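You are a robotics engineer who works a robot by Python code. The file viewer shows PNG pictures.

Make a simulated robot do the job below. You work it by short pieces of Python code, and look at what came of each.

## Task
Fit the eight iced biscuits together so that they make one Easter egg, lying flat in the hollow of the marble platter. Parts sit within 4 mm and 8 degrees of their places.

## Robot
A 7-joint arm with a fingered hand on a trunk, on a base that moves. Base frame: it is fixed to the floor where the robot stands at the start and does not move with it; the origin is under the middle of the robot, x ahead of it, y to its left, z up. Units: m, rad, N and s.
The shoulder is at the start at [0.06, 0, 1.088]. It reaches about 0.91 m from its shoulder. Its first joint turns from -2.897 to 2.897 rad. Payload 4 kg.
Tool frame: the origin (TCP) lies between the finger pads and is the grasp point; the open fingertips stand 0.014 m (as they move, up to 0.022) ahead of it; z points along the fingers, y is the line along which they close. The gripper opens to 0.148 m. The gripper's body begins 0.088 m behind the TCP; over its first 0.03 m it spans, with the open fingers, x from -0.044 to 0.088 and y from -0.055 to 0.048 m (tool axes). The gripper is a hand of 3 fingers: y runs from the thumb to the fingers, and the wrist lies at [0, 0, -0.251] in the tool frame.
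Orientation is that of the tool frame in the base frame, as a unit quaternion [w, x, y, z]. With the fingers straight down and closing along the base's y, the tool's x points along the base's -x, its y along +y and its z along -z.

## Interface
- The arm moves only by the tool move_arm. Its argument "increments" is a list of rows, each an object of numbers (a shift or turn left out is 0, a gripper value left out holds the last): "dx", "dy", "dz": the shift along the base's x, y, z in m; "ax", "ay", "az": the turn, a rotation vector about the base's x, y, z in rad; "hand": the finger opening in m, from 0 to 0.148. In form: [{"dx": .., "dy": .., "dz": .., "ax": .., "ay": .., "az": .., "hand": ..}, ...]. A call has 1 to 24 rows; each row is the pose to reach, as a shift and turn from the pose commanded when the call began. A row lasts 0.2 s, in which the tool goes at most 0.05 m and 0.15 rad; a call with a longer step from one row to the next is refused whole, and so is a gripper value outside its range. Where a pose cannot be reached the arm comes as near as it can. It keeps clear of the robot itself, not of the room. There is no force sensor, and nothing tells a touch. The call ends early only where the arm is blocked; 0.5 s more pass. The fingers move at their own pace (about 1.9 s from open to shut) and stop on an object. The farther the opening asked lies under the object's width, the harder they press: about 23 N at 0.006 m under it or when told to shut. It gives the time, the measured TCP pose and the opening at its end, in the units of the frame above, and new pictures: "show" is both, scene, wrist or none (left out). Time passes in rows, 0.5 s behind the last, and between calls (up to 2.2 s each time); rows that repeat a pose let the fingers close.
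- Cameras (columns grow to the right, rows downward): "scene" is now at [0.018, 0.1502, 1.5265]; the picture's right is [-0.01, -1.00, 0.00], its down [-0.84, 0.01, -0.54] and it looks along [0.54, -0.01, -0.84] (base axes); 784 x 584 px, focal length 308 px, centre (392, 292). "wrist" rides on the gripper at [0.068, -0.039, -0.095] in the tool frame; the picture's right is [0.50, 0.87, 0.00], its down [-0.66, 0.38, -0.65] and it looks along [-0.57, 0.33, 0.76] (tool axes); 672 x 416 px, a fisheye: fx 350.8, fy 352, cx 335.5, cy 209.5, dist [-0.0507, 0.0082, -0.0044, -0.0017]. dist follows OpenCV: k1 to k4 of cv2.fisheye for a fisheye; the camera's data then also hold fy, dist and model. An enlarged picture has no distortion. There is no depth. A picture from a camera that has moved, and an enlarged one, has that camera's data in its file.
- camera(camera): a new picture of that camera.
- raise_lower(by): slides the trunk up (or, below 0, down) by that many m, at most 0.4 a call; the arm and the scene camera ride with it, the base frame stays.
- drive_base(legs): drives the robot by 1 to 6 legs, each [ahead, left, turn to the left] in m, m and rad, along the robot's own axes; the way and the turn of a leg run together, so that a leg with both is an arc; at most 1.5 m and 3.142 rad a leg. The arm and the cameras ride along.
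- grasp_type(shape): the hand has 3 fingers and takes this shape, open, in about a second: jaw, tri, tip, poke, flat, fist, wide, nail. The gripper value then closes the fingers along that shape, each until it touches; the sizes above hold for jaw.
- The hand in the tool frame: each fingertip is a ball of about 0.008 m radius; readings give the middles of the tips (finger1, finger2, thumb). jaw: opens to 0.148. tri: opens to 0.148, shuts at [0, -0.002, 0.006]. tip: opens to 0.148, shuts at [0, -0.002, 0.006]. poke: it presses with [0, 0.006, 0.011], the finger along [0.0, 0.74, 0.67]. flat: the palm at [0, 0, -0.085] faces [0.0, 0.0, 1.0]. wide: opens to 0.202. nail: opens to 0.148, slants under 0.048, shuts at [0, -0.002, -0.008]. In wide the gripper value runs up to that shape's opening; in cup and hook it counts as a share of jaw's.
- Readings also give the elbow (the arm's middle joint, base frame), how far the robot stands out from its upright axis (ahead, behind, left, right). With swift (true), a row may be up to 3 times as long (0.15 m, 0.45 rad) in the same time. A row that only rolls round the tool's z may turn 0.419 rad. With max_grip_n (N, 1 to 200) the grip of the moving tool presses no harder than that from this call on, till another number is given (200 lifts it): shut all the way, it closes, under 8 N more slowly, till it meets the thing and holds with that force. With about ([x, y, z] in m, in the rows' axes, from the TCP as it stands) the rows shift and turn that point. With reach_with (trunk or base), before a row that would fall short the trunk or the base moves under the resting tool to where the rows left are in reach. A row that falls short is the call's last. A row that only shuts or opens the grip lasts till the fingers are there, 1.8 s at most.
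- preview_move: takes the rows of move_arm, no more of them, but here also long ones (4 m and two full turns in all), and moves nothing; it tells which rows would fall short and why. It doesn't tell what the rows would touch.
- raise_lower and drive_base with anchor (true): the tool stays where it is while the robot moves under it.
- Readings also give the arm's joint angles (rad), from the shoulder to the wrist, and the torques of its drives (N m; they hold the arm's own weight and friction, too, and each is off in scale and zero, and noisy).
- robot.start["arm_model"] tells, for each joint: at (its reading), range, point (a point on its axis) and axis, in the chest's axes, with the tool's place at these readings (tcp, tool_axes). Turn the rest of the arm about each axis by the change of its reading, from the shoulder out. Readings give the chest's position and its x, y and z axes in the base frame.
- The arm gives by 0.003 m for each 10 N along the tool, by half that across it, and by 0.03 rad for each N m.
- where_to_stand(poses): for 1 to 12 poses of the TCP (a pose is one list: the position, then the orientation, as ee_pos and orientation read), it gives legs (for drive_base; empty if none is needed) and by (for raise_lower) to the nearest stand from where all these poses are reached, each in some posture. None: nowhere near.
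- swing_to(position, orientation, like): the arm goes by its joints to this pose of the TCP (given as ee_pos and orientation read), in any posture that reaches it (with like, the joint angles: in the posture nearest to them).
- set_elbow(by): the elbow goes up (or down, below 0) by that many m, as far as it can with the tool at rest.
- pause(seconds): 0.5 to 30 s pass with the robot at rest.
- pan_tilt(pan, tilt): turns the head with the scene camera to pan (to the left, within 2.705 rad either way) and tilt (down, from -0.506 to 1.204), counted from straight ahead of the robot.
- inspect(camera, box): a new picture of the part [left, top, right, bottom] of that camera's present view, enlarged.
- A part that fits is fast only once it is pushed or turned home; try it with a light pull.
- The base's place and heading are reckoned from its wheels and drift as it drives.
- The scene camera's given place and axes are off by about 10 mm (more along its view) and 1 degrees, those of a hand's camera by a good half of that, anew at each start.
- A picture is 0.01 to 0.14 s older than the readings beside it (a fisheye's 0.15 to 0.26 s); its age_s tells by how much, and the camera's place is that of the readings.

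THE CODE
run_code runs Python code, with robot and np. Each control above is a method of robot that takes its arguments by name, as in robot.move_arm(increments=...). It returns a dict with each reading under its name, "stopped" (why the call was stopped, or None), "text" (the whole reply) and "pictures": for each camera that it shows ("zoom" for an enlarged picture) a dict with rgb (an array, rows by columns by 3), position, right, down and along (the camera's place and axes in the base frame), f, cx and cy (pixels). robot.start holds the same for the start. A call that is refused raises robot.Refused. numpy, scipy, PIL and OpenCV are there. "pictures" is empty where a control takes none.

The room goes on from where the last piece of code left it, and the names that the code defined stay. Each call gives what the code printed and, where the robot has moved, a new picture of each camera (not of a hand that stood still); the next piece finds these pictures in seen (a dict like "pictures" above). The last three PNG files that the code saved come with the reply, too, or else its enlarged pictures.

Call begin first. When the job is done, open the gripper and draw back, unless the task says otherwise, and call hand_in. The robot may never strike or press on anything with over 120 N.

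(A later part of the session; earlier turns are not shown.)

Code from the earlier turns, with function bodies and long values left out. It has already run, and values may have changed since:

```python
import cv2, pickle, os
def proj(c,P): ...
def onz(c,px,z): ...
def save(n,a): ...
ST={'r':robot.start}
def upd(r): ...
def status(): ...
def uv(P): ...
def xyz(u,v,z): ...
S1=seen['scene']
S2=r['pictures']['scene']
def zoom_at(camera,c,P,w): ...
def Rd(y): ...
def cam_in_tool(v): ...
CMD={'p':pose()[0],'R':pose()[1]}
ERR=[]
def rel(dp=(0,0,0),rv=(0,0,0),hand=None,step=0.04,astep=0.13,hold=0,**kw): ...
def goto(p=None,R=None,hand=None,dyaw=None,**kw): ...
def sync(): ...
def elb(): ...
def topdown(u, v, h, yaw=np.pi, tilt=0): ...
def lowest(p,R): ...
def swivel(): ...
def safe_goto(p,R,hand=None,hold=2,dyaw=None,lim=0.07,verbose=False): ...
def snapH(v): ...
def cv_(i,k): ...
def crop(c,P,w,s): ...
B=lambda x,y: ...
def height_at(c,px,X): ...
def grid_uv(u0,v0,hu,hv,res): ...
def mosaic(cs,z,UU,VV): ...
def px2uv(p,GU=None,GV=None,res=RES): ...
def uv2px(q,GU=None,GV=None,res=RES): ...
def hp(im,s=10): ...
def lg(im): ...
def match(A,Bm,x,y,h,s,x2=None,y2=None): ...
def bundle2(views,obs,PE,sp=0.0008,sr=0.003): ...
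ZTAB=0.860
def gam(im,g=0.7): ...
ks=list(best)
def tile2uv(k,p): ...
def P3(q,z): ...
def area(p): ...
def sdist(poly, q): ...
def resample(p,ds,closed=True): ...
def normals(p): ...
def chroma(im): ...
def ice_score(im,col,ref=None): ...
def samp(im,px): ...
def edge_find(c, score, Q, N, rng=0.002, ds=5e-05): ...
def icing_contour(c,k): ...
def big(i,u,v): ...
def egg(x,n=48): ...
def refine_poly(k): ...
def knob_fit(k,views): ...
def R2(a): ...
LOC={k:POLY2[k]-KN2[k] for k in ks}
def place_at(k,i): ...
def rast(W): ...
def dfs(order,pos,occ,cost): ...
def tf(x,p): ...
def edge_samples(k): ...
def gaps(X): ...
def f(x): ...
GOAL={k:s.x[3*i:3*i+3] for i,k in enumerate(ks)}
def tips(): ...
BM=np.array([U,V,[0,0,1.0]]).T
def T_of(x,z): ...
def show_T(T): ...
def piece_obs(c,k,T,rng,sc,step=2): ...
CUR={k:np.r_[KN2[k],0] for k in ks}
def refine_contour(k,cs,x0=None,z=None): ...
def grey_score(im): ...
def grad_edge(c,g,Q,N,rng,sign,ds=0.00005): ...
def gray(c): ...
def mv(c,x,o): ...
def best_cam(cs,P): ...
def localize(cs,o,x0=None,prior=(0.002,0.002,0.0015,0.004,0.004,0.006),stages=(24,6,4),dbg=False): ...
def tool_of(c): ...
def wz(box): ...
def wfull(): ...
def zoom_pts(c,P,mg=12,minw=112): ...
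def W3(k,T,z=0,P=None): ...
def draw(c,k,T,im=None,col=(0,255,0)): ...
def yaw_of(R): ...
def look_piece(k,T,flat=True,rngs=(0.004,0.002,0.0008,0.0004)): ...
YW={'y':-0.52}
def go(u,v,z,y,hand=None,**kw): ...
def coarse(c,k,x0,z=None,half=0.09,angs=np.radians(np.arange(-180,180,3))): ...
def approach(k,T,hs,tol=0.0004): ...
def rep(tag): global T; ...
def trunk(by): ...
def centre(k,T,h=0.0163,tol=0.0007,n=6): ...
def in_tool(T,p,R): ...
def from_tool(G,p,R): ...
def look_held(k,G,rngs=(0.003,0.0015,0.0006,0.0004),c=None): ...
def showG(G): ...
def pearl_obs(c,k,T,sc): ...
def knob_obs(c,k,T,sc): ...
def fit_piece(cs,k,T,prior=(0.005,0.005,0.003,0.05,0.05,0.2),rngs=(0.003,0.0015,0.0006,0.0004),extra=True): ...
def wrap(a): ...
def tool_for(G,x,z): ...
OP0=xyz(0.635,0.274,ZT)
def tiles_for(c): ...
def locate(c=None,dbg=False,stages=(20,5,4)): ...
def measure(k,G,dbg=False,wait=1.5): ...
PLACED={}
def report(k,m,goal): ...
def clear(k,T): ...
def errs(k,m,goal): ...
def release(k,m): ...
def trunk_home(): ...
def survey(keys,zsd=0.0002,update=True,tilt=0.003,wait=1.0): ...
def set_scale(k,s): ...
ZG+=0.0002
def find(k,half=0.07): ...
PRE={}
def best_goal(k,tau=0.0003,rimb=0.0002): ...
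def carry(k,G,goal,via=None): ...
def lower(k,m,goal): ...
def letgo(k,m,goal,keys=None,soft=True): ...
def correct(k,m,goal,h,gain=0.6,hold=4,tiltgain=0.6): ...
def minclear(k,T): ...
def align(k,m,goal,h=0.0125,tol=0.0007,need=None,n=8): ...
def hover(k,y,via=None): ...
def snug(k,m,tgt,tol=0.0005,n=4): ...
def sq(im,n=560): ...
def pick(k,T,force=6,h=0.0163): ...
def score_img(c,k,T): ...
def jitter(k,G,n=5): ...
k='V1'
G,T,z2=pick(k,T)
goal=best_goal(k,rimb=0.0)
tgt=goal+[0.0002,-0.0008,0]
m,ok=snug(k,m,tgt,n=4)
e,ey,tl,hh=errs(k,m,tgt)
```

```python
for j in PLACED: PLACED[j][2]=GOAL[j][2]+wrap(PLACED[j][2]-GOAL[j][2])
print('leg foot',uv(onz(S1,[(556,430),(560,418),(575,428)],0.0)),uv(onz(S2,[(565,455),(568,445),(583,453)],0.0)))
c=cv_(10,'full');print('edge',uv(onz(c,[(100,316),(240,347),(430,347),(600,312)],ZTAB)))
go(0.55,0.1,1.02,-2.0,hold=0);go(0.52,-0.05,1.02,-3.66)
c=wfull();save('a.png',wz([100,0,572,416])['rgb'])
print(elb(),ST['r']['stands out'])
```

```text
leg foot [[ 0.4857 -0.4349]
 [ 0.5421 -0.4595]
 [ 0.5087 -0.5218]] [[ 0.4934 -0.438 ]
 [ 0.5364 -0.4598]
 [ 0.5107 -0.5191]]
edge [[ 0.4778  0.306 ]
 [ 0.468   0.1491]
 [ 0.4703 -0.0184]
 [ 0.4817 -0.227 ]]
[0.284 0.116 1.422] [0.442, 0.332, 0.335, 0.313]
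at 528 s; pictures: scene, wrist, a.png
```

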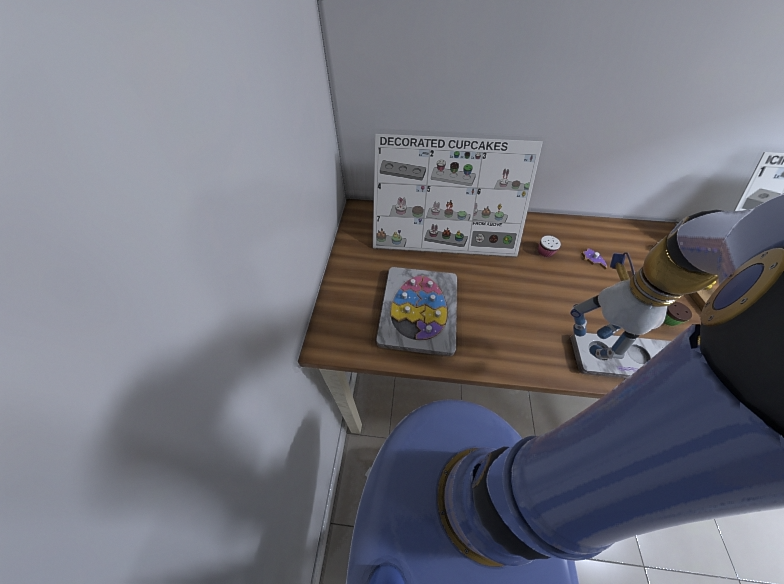

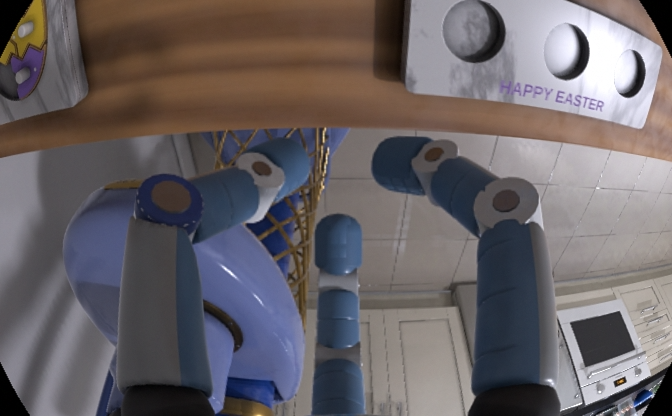

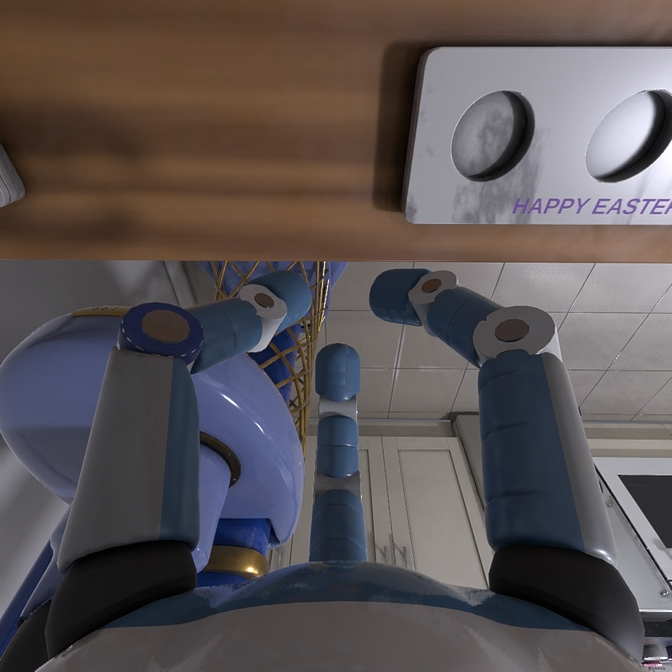

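```python
go(0.58,0.12,1.03,-1.5,hold=0);go(0.62,0.18,1.03,0.3);print(elb(),ST['r']['joint angles'])
r=upd(robot.drive_base(legs=[[0.0,-0.13,0]]));print(uv(r['chest position']),r['robot x, y, heading'],r['stands out'])
r=upd(robot.drive_base(legs=[[0.0,-0.13,0]]));print(uv(r['chest position']),r['robot x, y, heading'],r['stands out'])
upd(robot.pause(seconds=1));sync();YW['y']=yaw_of(CMD['R']);print(uv(CMD['p']),CMD['p'][2],YW)
```

```text
[0.326 0.136 1.418] [0.185, 0.15, 0.305, 1.976, -0.058, 1.023, -1.712]
[[0.1825 0.0095]] [0.1733, -0.057, -0.364] [0.489, 0.332, 0.335, 0.303]
[[ 0.1839 -0.1214]] [0.1225, -0.1828, -0.362] [0.489, 0.332, 0.336, 0.328]
[[ 0.6206 -0.0822]] 1.0258 {'y': np.float64(0.3029598993197258)}
at 542 s; pictures: scene, wrist
```

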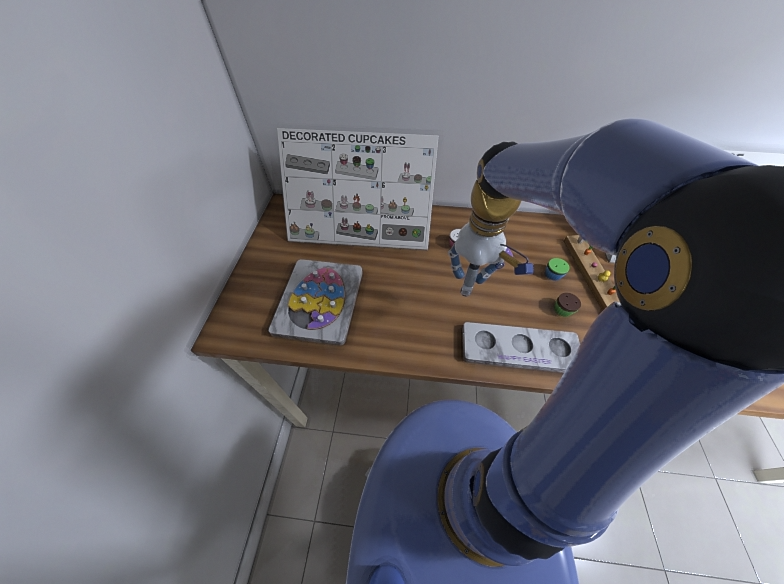

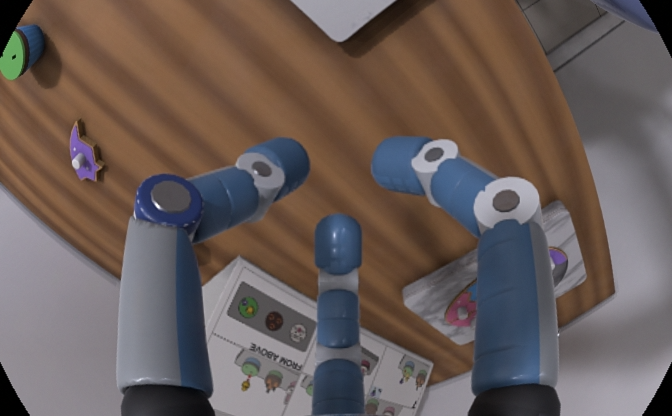

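```python
go(0.60,0.15,1.0,-1.2,hold=0);go(0.585,0.30,0.975,-2.46,verbose=True);upd(robot.pause(seconds=1))
c=wfull();d=[]
for j in ('Y1','Y2','B1','B2','V1'):
    x,sc=coarse(c,j,PLACED[j],z=ZG,half=0.025,angs=np.radians(np.arange(-3,3.1,1.5)));print(j,((x-PLACED[j])*[1000,1000,57.3]).round(1),round(float(sc),2));d.append(x-PLACED[j])
d=np.median(d,0);XB=np.r_[-(BM@np.r_[d[:2],0]),0,0,0]
cs=[mv(z,XB,OP0) for z in tiles_for(c)]
x,inf=localize(cs,OP0,prior=(0.005,0.005,0.003,0.006,0.006,0.03),stages=(24,8,4));print(XB,x,inf)
XB=np.r_[XB[:3]+x[:3],0,0,x[5]];print(XB)
ims,cs,zs=survey(['V1','Y1','Y2'],zsd=0.00003,tilt=0.001,update=False)
a,b=grid_uv(0.58,0.29,0.05,0.065,0.00014);im=gam(mosaic(cs,ZG-0.0009,a,b)[0]);goal=best_goal('V2',rimb=0)
for j in ks:
    cv2.polylines(im,[(uv2px(tf(PLACED.get(j,goal),LOC[j]),a,b,0.00014)*16).round().astype(np.int32)],True,(0,255,0) if j in PLACED else (255,0,0),1,cv2.LINE_AA,4)
save('a.png',im)
```

```text
[0.393 0.005 1.364] -0.017 [-0.653, 0.501, 0.159, 1.581, -0.087, 1.063, 1.11]
[0.396 0.058 1.334] -0.003 [-0.859, 0.661, 0.03, 1.342, -0.021, 1.141, 1.796]
Y1 [ 7.  24.5 -1.5] 0.15
Y2 [ 0.7 -3.5  0. ] 0.77
B1 [ 0.  -3.5  0. ] 0.8
B2 [ 0.7 24.5  3. ] 0.49
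V1 [ 0.7 -2.8 -1.5] 0.68
[ 0.0004  0.0029 -0.      0.      0.      0.    ] [ 0.0006  0.0013  0.0005 -0.0015 -0.0006  0.0017] {'n': [542, 108, 65], 'med': [0.04, 0.07, 0.36], 'bias': [-0.02, 0.36], 'sd': array([0.01, 0.01, 0.02, 0.19, 0.28, 0.1 ])}
[0.001  0.0042 0.0005 0.     0.     0.0017]
loc [542, 108, 68] [0.03, 0.06, 0.37] [-0.0, 0.37]
V1 err [ 0.26 -1.69] yaw 1.22 h -0.04 tilt [-0.1 -0.1] {'rim': 0.5, 'Y1': 0.86, 'Y2': 0.91, '(V2)': 2.07} frac 0.72 1 0.061 [0.02 0.02 0.03 0.65]
Y1 err [ 1.15 -0.21] yaw 1.95 h 0.00 tilt [0. 0.] {'rim': 1.02, 'B2': 0.76, 'V1': 1.1, 'Y2': 0.88} frac 0.33 0 0.03 [0.02 0.03 0.03 1.28]
Y2 err [0.88 0.86] yaw 0.13 h -0.04 tilt [-0.   0.1] {'rim': 0.53, 'Y1': 0.39, 'B1': 0.96, 'B2': 1.46, 'V1': 0.84, '(V2)': 1.38} frac 0.86 3 0.105 [0.01 0.01 0.03 0.46]
goal V2 [-0.33 -0.71  0.89] {'rim': 1.0, 'V1': 1.58, 'Y2': 1.22} min gap of all 0.95
at 551 s; pictures: scene, wrist, a.png
```

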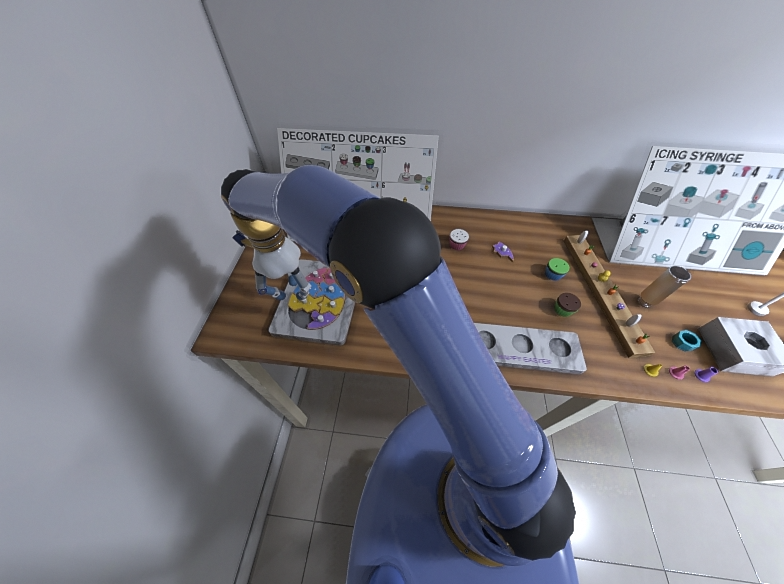

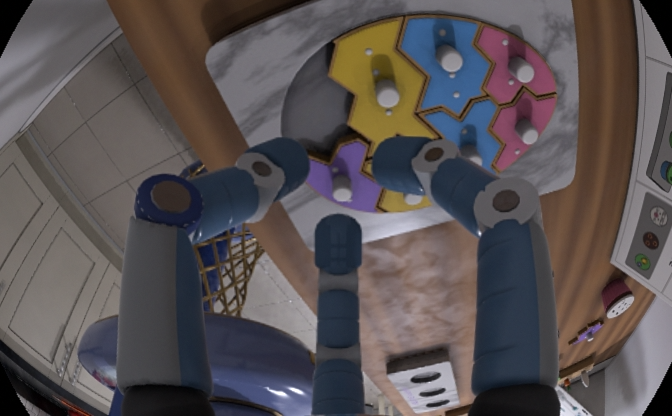

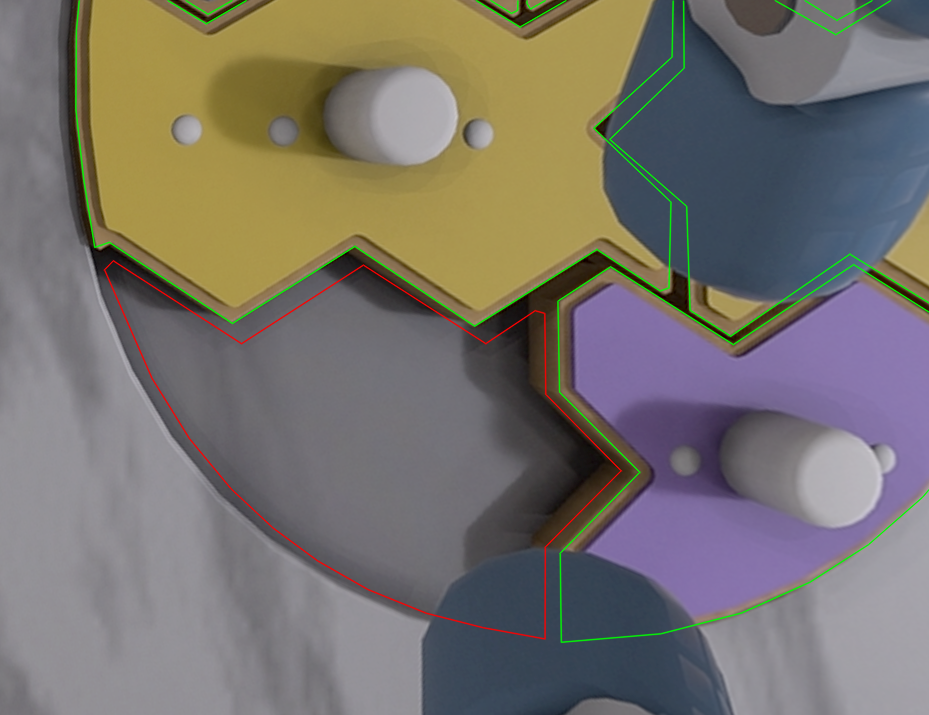

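```python
k='V2';CUR[k]=CUR[k]-np.r_[uv(XB[:3])[0],0]
go(0.60,0.15,1.0,-1.2,hold=0);go(0.66,-0.08,1.0,0.3,hold=0);print(elb(),ST['r']['joint angles'])
T,z=hover(k,0.3,via=(0.80,-0.21))
print(np.array(ERR[-3:])*1000)
save('a.png',gam(draw(z,k,T)))
```

```text
[ 0.377 -0.14   1.396] [0.229, 0.304, 0.367, 1.873, -0.127, 0.99, -1.662]
V2 found [ 0.8701 -0.2207  0.8696 -0.0002  0.0018  0.0004] moved [-2.6  0.3] -0.0 score 0.82 1.0 0.026
V2 found [ 0.87   -0.2221  0.8694 -0.0035  0.0006 -0.0005] moved [-0.1 -1.4] -0.2 score 0.78 0.87 0.029
[ 0.549 -0.19   1.218] [0.26, 1.068, 0.264, 0.764, -0.237, 1.333, -1.927]
[[-1.4298  1.3907  0.8     4.2345  5.8383 -3.036 ]
 [-1.3094  1.8787  0.8     2.1567  3.9184 -5.0346]
 [ 0.6656  2.46    0.8     0.158   3.9975 -3.036 ]]
at 562 s; pictures: scene, wrist, a.png
```

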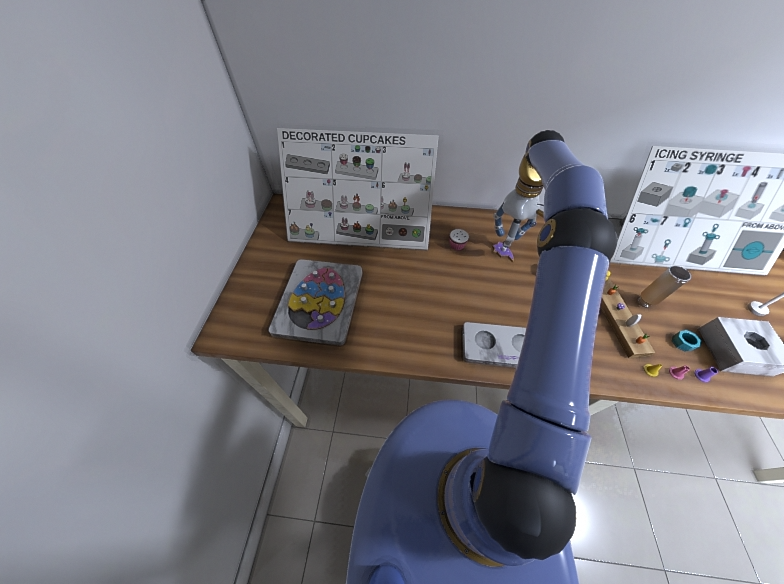

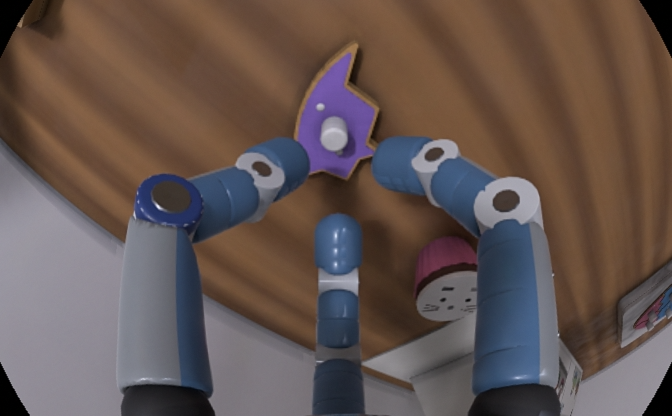

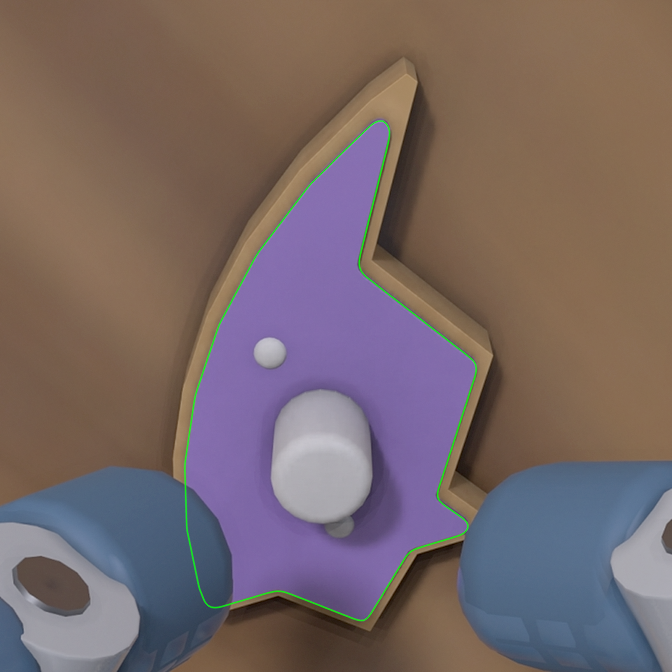

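```python
im=gam(z['rgb']).copy();cv2.polylines(im,[(proj(z,W3(k,T,-0.0009))*16).round().astype(np.int32)],True,(0,255,0),1,cv2.LINE_AA,4)
G,T,z2=pick(k,T)
save('a.png',np.hstack([sq(im,672),sq(gam(draw(z2,k,T)),672)]))
```

```text
need [ -0.38   1.17 -10.67] n 126 0.034
  need [-1.1   0.43 -0.05] n 110 0.031
  need [ 0.1  -0.13 -0.09] n 108 0.027
before G t=[-0.08 -0.16 16.39] tilt=[0.11 0.1 ] yaw=-162.9
c=(1.3,-0.5) r=12.2 z=[4.9 4.6 5. ] w=11.7
shut   G t=[ 1.39 -1.31 15.43] tilt=[0.71 0.17] yaw=-163.0 {'n': 84, 'pearls': 1, 'frac': 0.49, 'rms': 0.021, 'sd': array([0.09, 0.04, 0.17, 2.33, 2.8 , 0.79]), 'knob': (15, -0.02), 'pres': None}
lifted G t=[ 1.44 -1.38 15.39] tilt=[0.7  0.34] yaw=-163.1 {'n': 84, 'pearls': 1, 'frac': 0.49, 'rms': 0.022, 'sd': array([0.09, 0.04, 0.16, 2.33, 2.79, 0.76]), 'knob': (16, 0.01), 'pres': None} c=(0.7,-0.8) r=11.8 z=[5.3 4.6 5. ] w=11.6
at 572 s; pictures: scene, wrist, a.png
```

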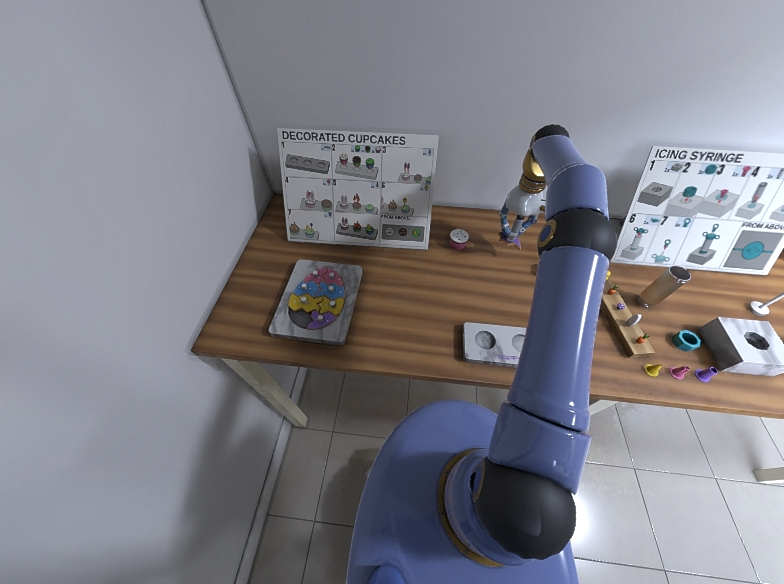

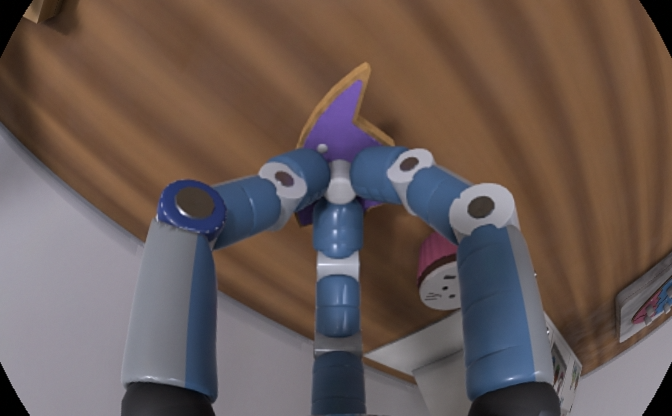

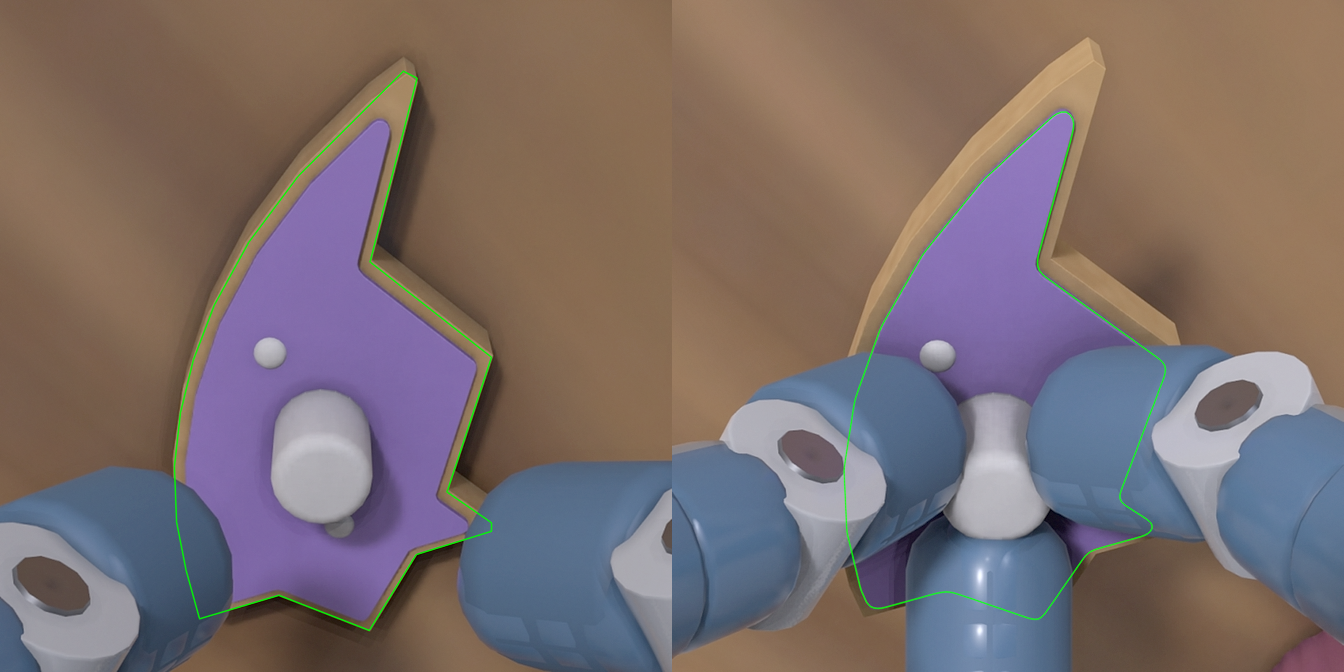

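```python
go(0.86,-0.22,0.955,0.3,hold=0);go(0.74,-0.19,0.965,0.3,hold=0)
goal=best_goal(k,rimb=0.0)
m=carry(k,G,goal,via=(0.67,-0.05))
m,ok=align(k,m,goal,need=0.6,tol=0.0008,n=10);print(ok,m['inf'],m['li'])
if ok: m=lower(k,m,goal)
save('a.png',gam(draw(m['z'],k,m['T'])))
```

```text
goal V2 [-0.33 -0.71  0.89] {'rim': 1.0, 'V1': 1.58, 'Y2': 1.22} min gap of all 0.95
yaw 0.3 -> -2.4489563360035485
[0.385 0.078 1.325] [-0.962, 0.686, -0.098, 1.471, 0.072, 0.988, 1.74]
V2 err [1.55 1.32] yaw 0.65 tilt [-0.6 -1.4] h 25.15 clear {'rim': -0.24, 'V1': 1.24, 'Y2': 0.34} 24.48 26.55 | G t=[ 1.65 -1.4  15.28] tilt=[-1.37  0.91] yaw=-163.8 n 81 0 0.016 [524, 106, 63] [0.04, 0.06, 0.31]
V2 err [-0.48 -0.76] yaw -0.66 tilt [-0.4 -0.5] h 12.27 clear {'rim': 0.32, 'V1': 0.91, 'Y2': 1.23} 12.06 13.01 | G t=[ 1.63 -1.52 15.15] tilt=[-1.43  0.88] yaw=-163.0 n 81 0 0.017 [488, 102, 70] [0.05, 0.07, 0.3]
V2 err [-0.28  0.02] yaw 1.00 tilt [ 1.2 -0.4] h 11.53 clear {'rim': 0.34, 'V1': 1.45, 'Y2': 1.42} 11.2 12.19 | G t=[ 1.52 -1.44 15.36] tilt=[-0.11  1.79] yaw=-164.2 n 83 0 0.017 [500, 102, 66] [0.05, 0.06, 0.28]
V2 err [0.09 0.19] yaw -0.29 tilt [ 0.5 -0.5] h 12.20 clear {'rim': 0.97, 'V1': 1.72, 'Y2': 1.27} 12.03 12.65 | G t=[ 1.43 -1.42 15.38] tilt=[-0.31  1.71] yaw=-163.4 n 81 0 0.017 [496, 100, 72] [0.05, 0.06, 0.32]
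True {'n': 81, 'pearls': 0, 'frac': 0.47, 'rms': 0.017, 'sd': array([0.1 , 0.11, 0.26, 4.55, 2.83, 1.16]), 'knob': (14, 0.05), 'pres': None} {'n': [496, 100, 72], 'med': [0.05, 0.06, 0.32], 'bias': [-0.06, 0.32], 'sd': array([0.03, 0.02, 0.04, 0.15, 0.27, 0.15])}
V2 err [0.08 0.57] yaw -0.27 tilt [ 0.5 -0.5] h 4.06 clear {'rim': 0.63, 'V1': 1.99, 'Y2': 1.47} 3.89 4.5 | G t=[ 1.42 -1.42 15.36] tilt=[-0.33  1.71] yaw=-163.4 n 81 0 0.018 [480, 100, 70] [0.05, 0.07, 0.38]
V2 err [0.39 0.1 ] yaw -0.39 tilt [ 0.  -0.4] h 0.00 clear {'rim': 1.22, 'V1': 1.47, 'Y2': 0.97} -0.02 0.45 | G t=[ 1.42 -1.27 15.13] tilt=[-0.6  1.3] yaw=-163.2 n 80 0 0.02 [478, 98, 70] [0.05, 0.09, 0.27]
at 597 s; pictures: scene, wrist, a.png
```

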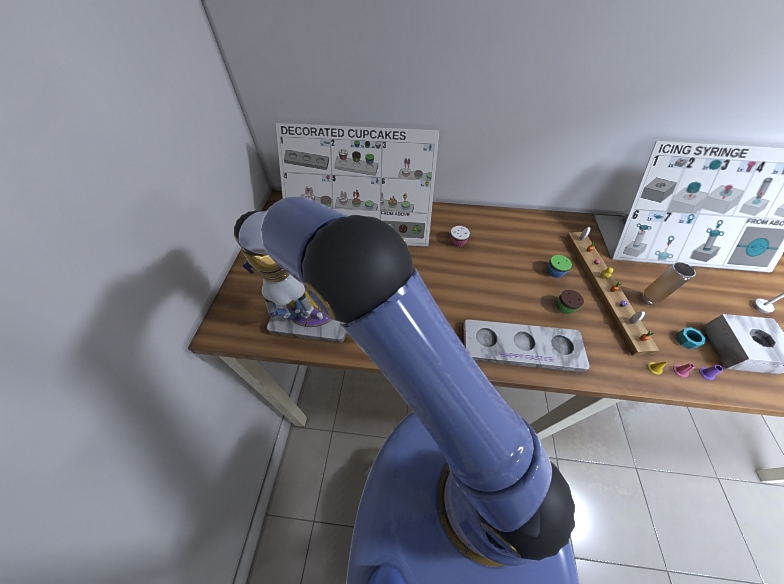

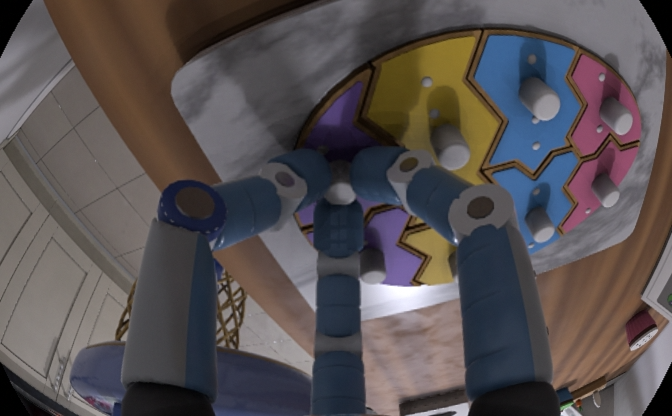

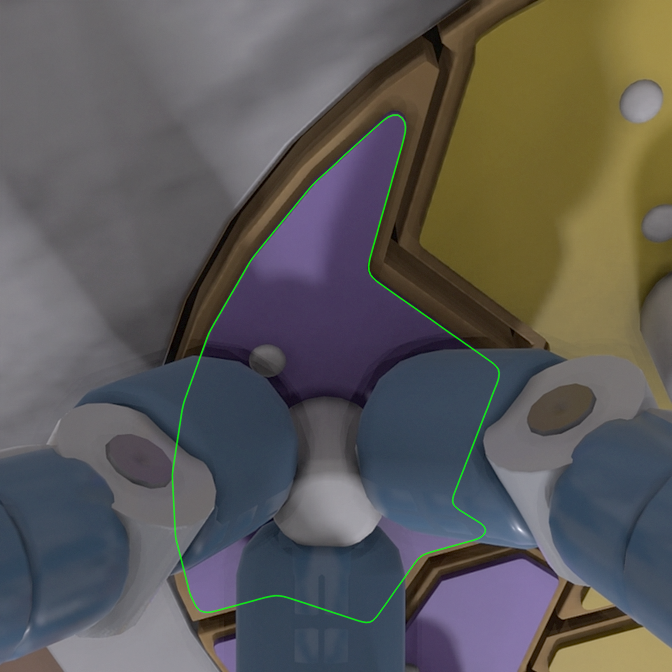

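```python
ims=letgo(k,m,goal,keys=['V2'])
go(0.62,0.28,1.03,-2.46,hold=0);rel(hand=0.148);upd(robot.pause(seconds=1))
ZS={j:[] for j in ks};MOSF=[]
for (u,v,z_,y) in [(0.635,0.29,1.02,-2.09),(0.59,0.274,1.02,-0.52),(0.635,0.255,1.02,1.05)]:
    go(u,v,z_,y);ims,cs,zs=survey(ks,zsd=0.0005,tilt=0.02,update=False) if False else (None,None,None)
    upd(robot.pause(seconds=1));c=wfull();fix,x,li,cs=locate(c);print(li['n'],li['med'],elb());MOSF.append(cs);cf=fix(c)
    for j in ks:
        T=T_of(PLACED[j],ZG);p=proj(cf,W3(j,T))
        if p[:,1].max()<15: continue
        lo=np.clip(p.min(0)-10,0,[672,416]);hi=np.clip(p.max(0)+10,0,[672,416]);ZS[j].append(fix(wz([*lo,*hi])))
for j in ks:
    T,inf=fit_piece(ZS[j],j,T_of(PLACED[j],ZG),rngs=(0.002,0.0012,0.0006,0.0004));s=show_T(T)
    print(j,len(ZS[j]),'off mm',((s[:2]-GOAL[j][:2])*1000).round(2),'turn %.2f'%np.degrees(wrap(s[3]-GOAL[j][2])),'height %.2f'%((s[2]-ZG)*1000),'tilt',np.degrees(s[4:]).round(2),inf['frac'],inf['rms'])
a,b=grid_uv(0.635,0.274,0.125,0.1,0.00028)
save('a.png',np.hstack([gam(mosaic(cs,ZG,a,b)[0]) for cs in MOSF[1:]]))
```

```text
c=(0.2,-0.4) r=19.7 z=[5.5 6.4 5.7] w=23.5
expected [ 0.07 -0.67  0.5 ]
loc [578, 108, 67] [0.05, 0.06, 0.4] [-0.0, 0.4]
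V2 err [-0.46 -0.34] yaw -0.40 h -0.14 tilt [-0.2 -0.1] {'rim': 0.32, 'V1': 1.78, 'Y2': 1.15} frac 0.99 1 0.033 [0.03 0.03 0.09 0.47]
[758, 87, 69] [0.05, 0.1, 0.41] [0.411 0.057 1.318]
[820, 264, 54] [0.02, 0.05, 0.22] [0.405 0.016 1.348]
[720, 218, 71] [0.04, 0.12, 0.19] [ 0.456 -0.005  1.323]
Y1 3 off mm [1.16 0.11] turn 2.09 height 0.16 tilt [-0.07 -0.31] 1.0 0.104
P1 3 off mm [0.93 0.46] turn -0.19 height 0.16 tilt [ 0.03 -0.07] 1.0 0.087
B1 3 off mm [0.73 0.75] turn -0.03 height 0.04 tilt [ 0.24 -0.02] 1.0 0.05
B2 3 off mm [1.35 0.41] turn -0.30 height 0.08 tilt [0.24 0.07] 1.0 0.073
V1 3 off mm [ 0.39 -1.69] turn 1.31 height 0.08 tilt [-0.33 -0.26] 1.0 0.093
P2 3 off mm [0.37 1.04] turn 0.30 height 0.04 tilt [ 0.04 -0.08] 0.95 0.084
Y2 3 off mm [0.9 0.9] turn 0.16 height -0.00 tilt [ 0.16 -0.07] 1.0 0.125
V2 3 off mm [-0.45 -0.21] turn -0.38 height 0.18 tilt [0.01 0.01] 1.0 0.085
at 620 s; pictures: scene, wrist, a.png
```

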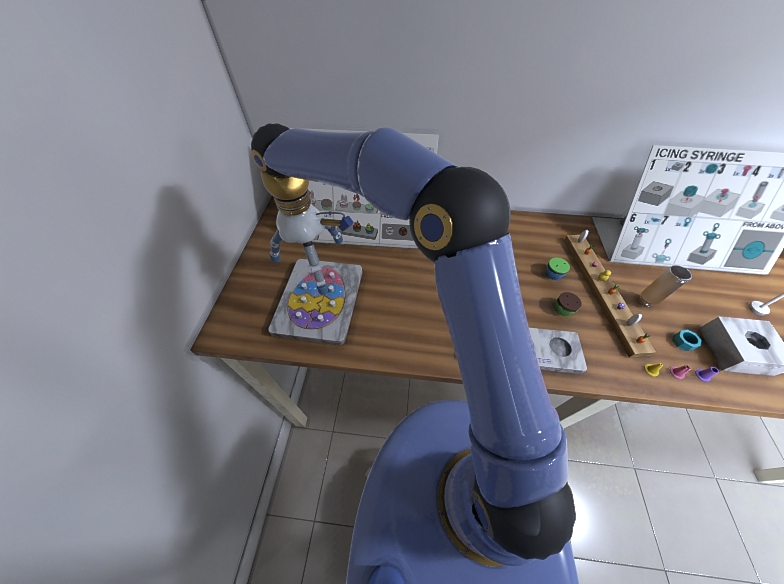

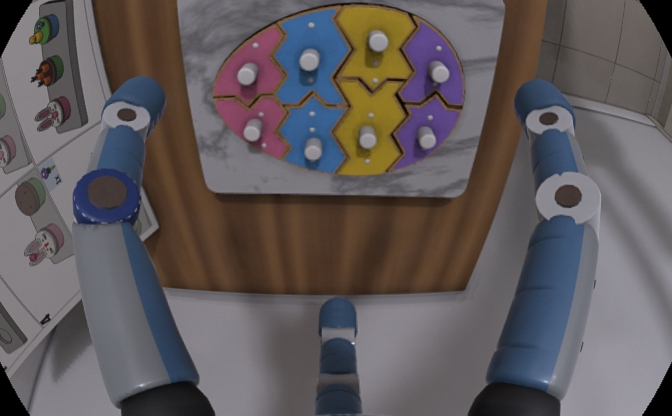

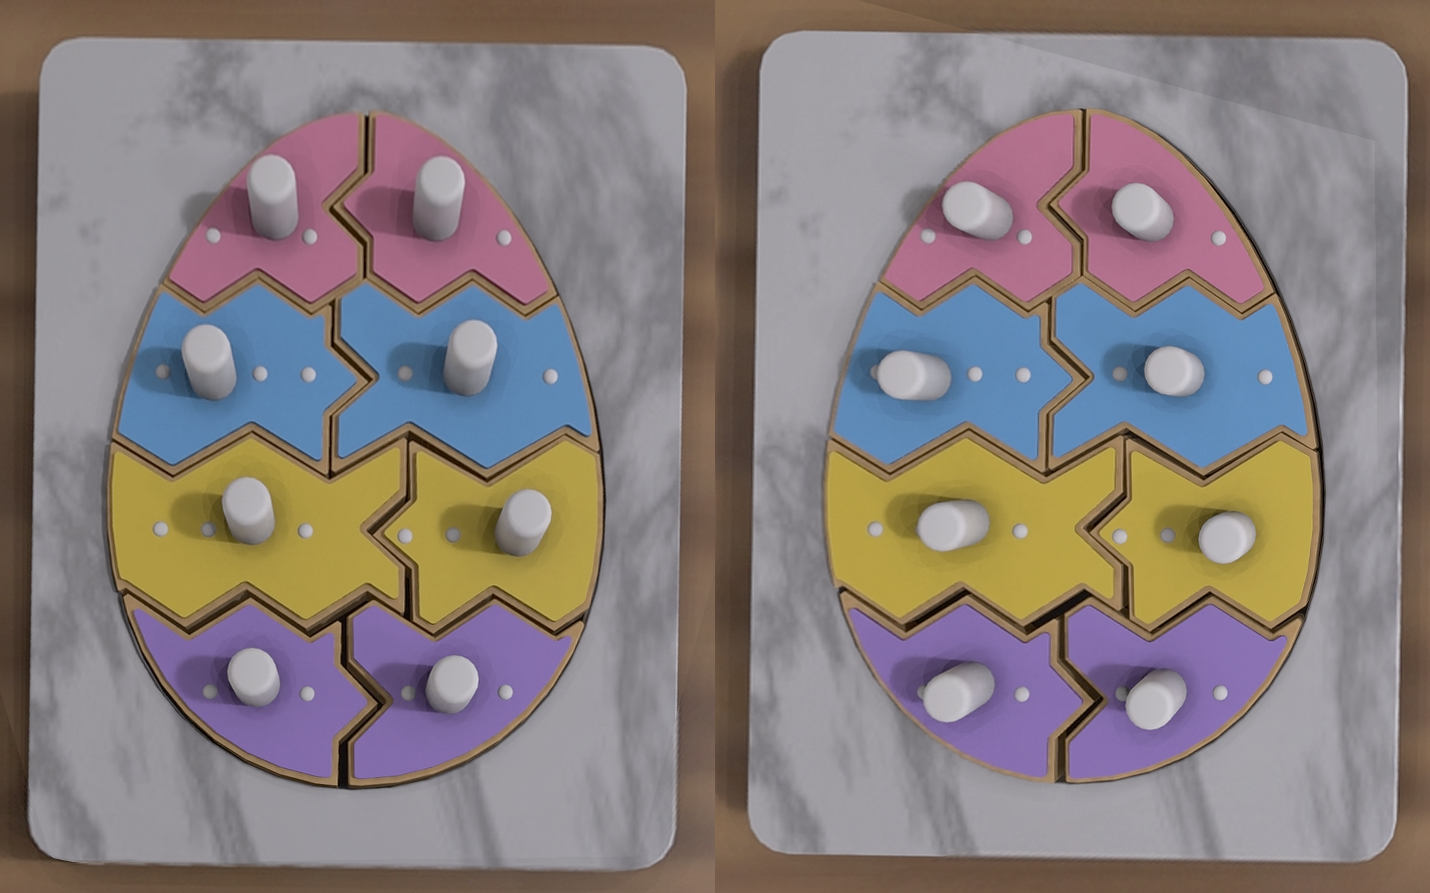

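```python
go(0.58,0.12,1.12,0.3,hold=0);go(0.48,-0.25,1.17,0.0);upd(robot.pause(seconds=3));status()
cs_=robot.camera(camera='scene')['pictures']['scene']
z1=zoom_at('scene',cs_,xyz(0.635,0.274,0.885),150);z2=zoom_at('scene',cs_,xyz(0.72,-0.1,0.87),330)
save('a.png',np.hstack([z1['rgb'],z2['rgb']]))
```

```text
{'t': 629.8, 'ee_pos': [0.356, -0.4094, 1.1724], 'orientation': [0.002, 0.187, 0.982, 0.001], 'grip_width': 0.1457, 'joint angles': [0.3, -0.283, -0.157, 1.951, -0.04, 1.466, -2.004], 'elbow': [0.1292, -0.1716, 1.4194], 'robot x, y, heading': [0.1225, -0.1828, -0.362], 'stands out': [0.379, 0.332, 0.335, 0.328], 'chest position': [0.1248, -0.1834, 1.0872]}
at 630 s; pictures: scene, wrist, a.png
```

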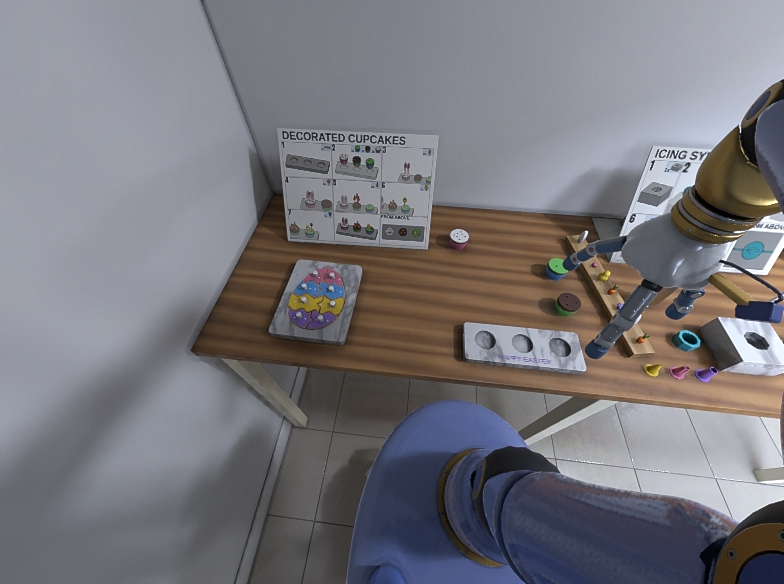

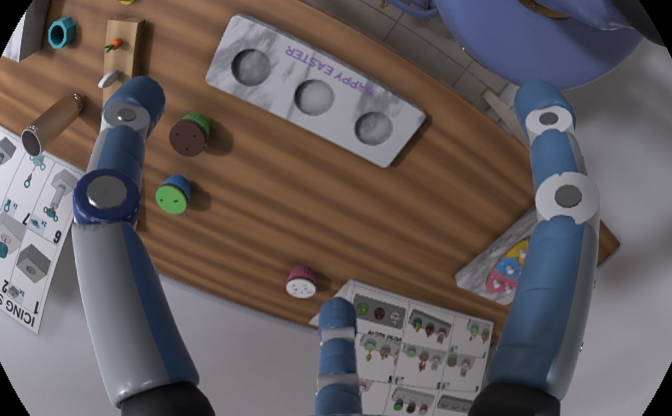

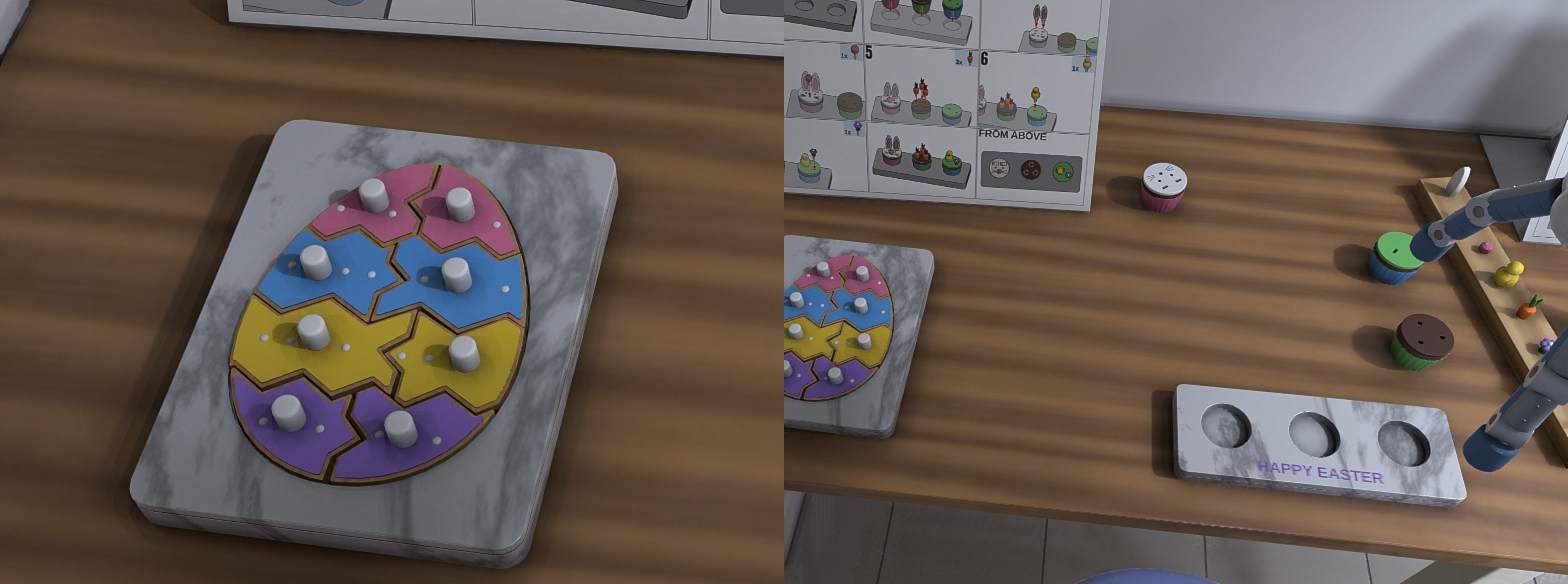

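Request:
hand_in()

```text
Handed in.
```

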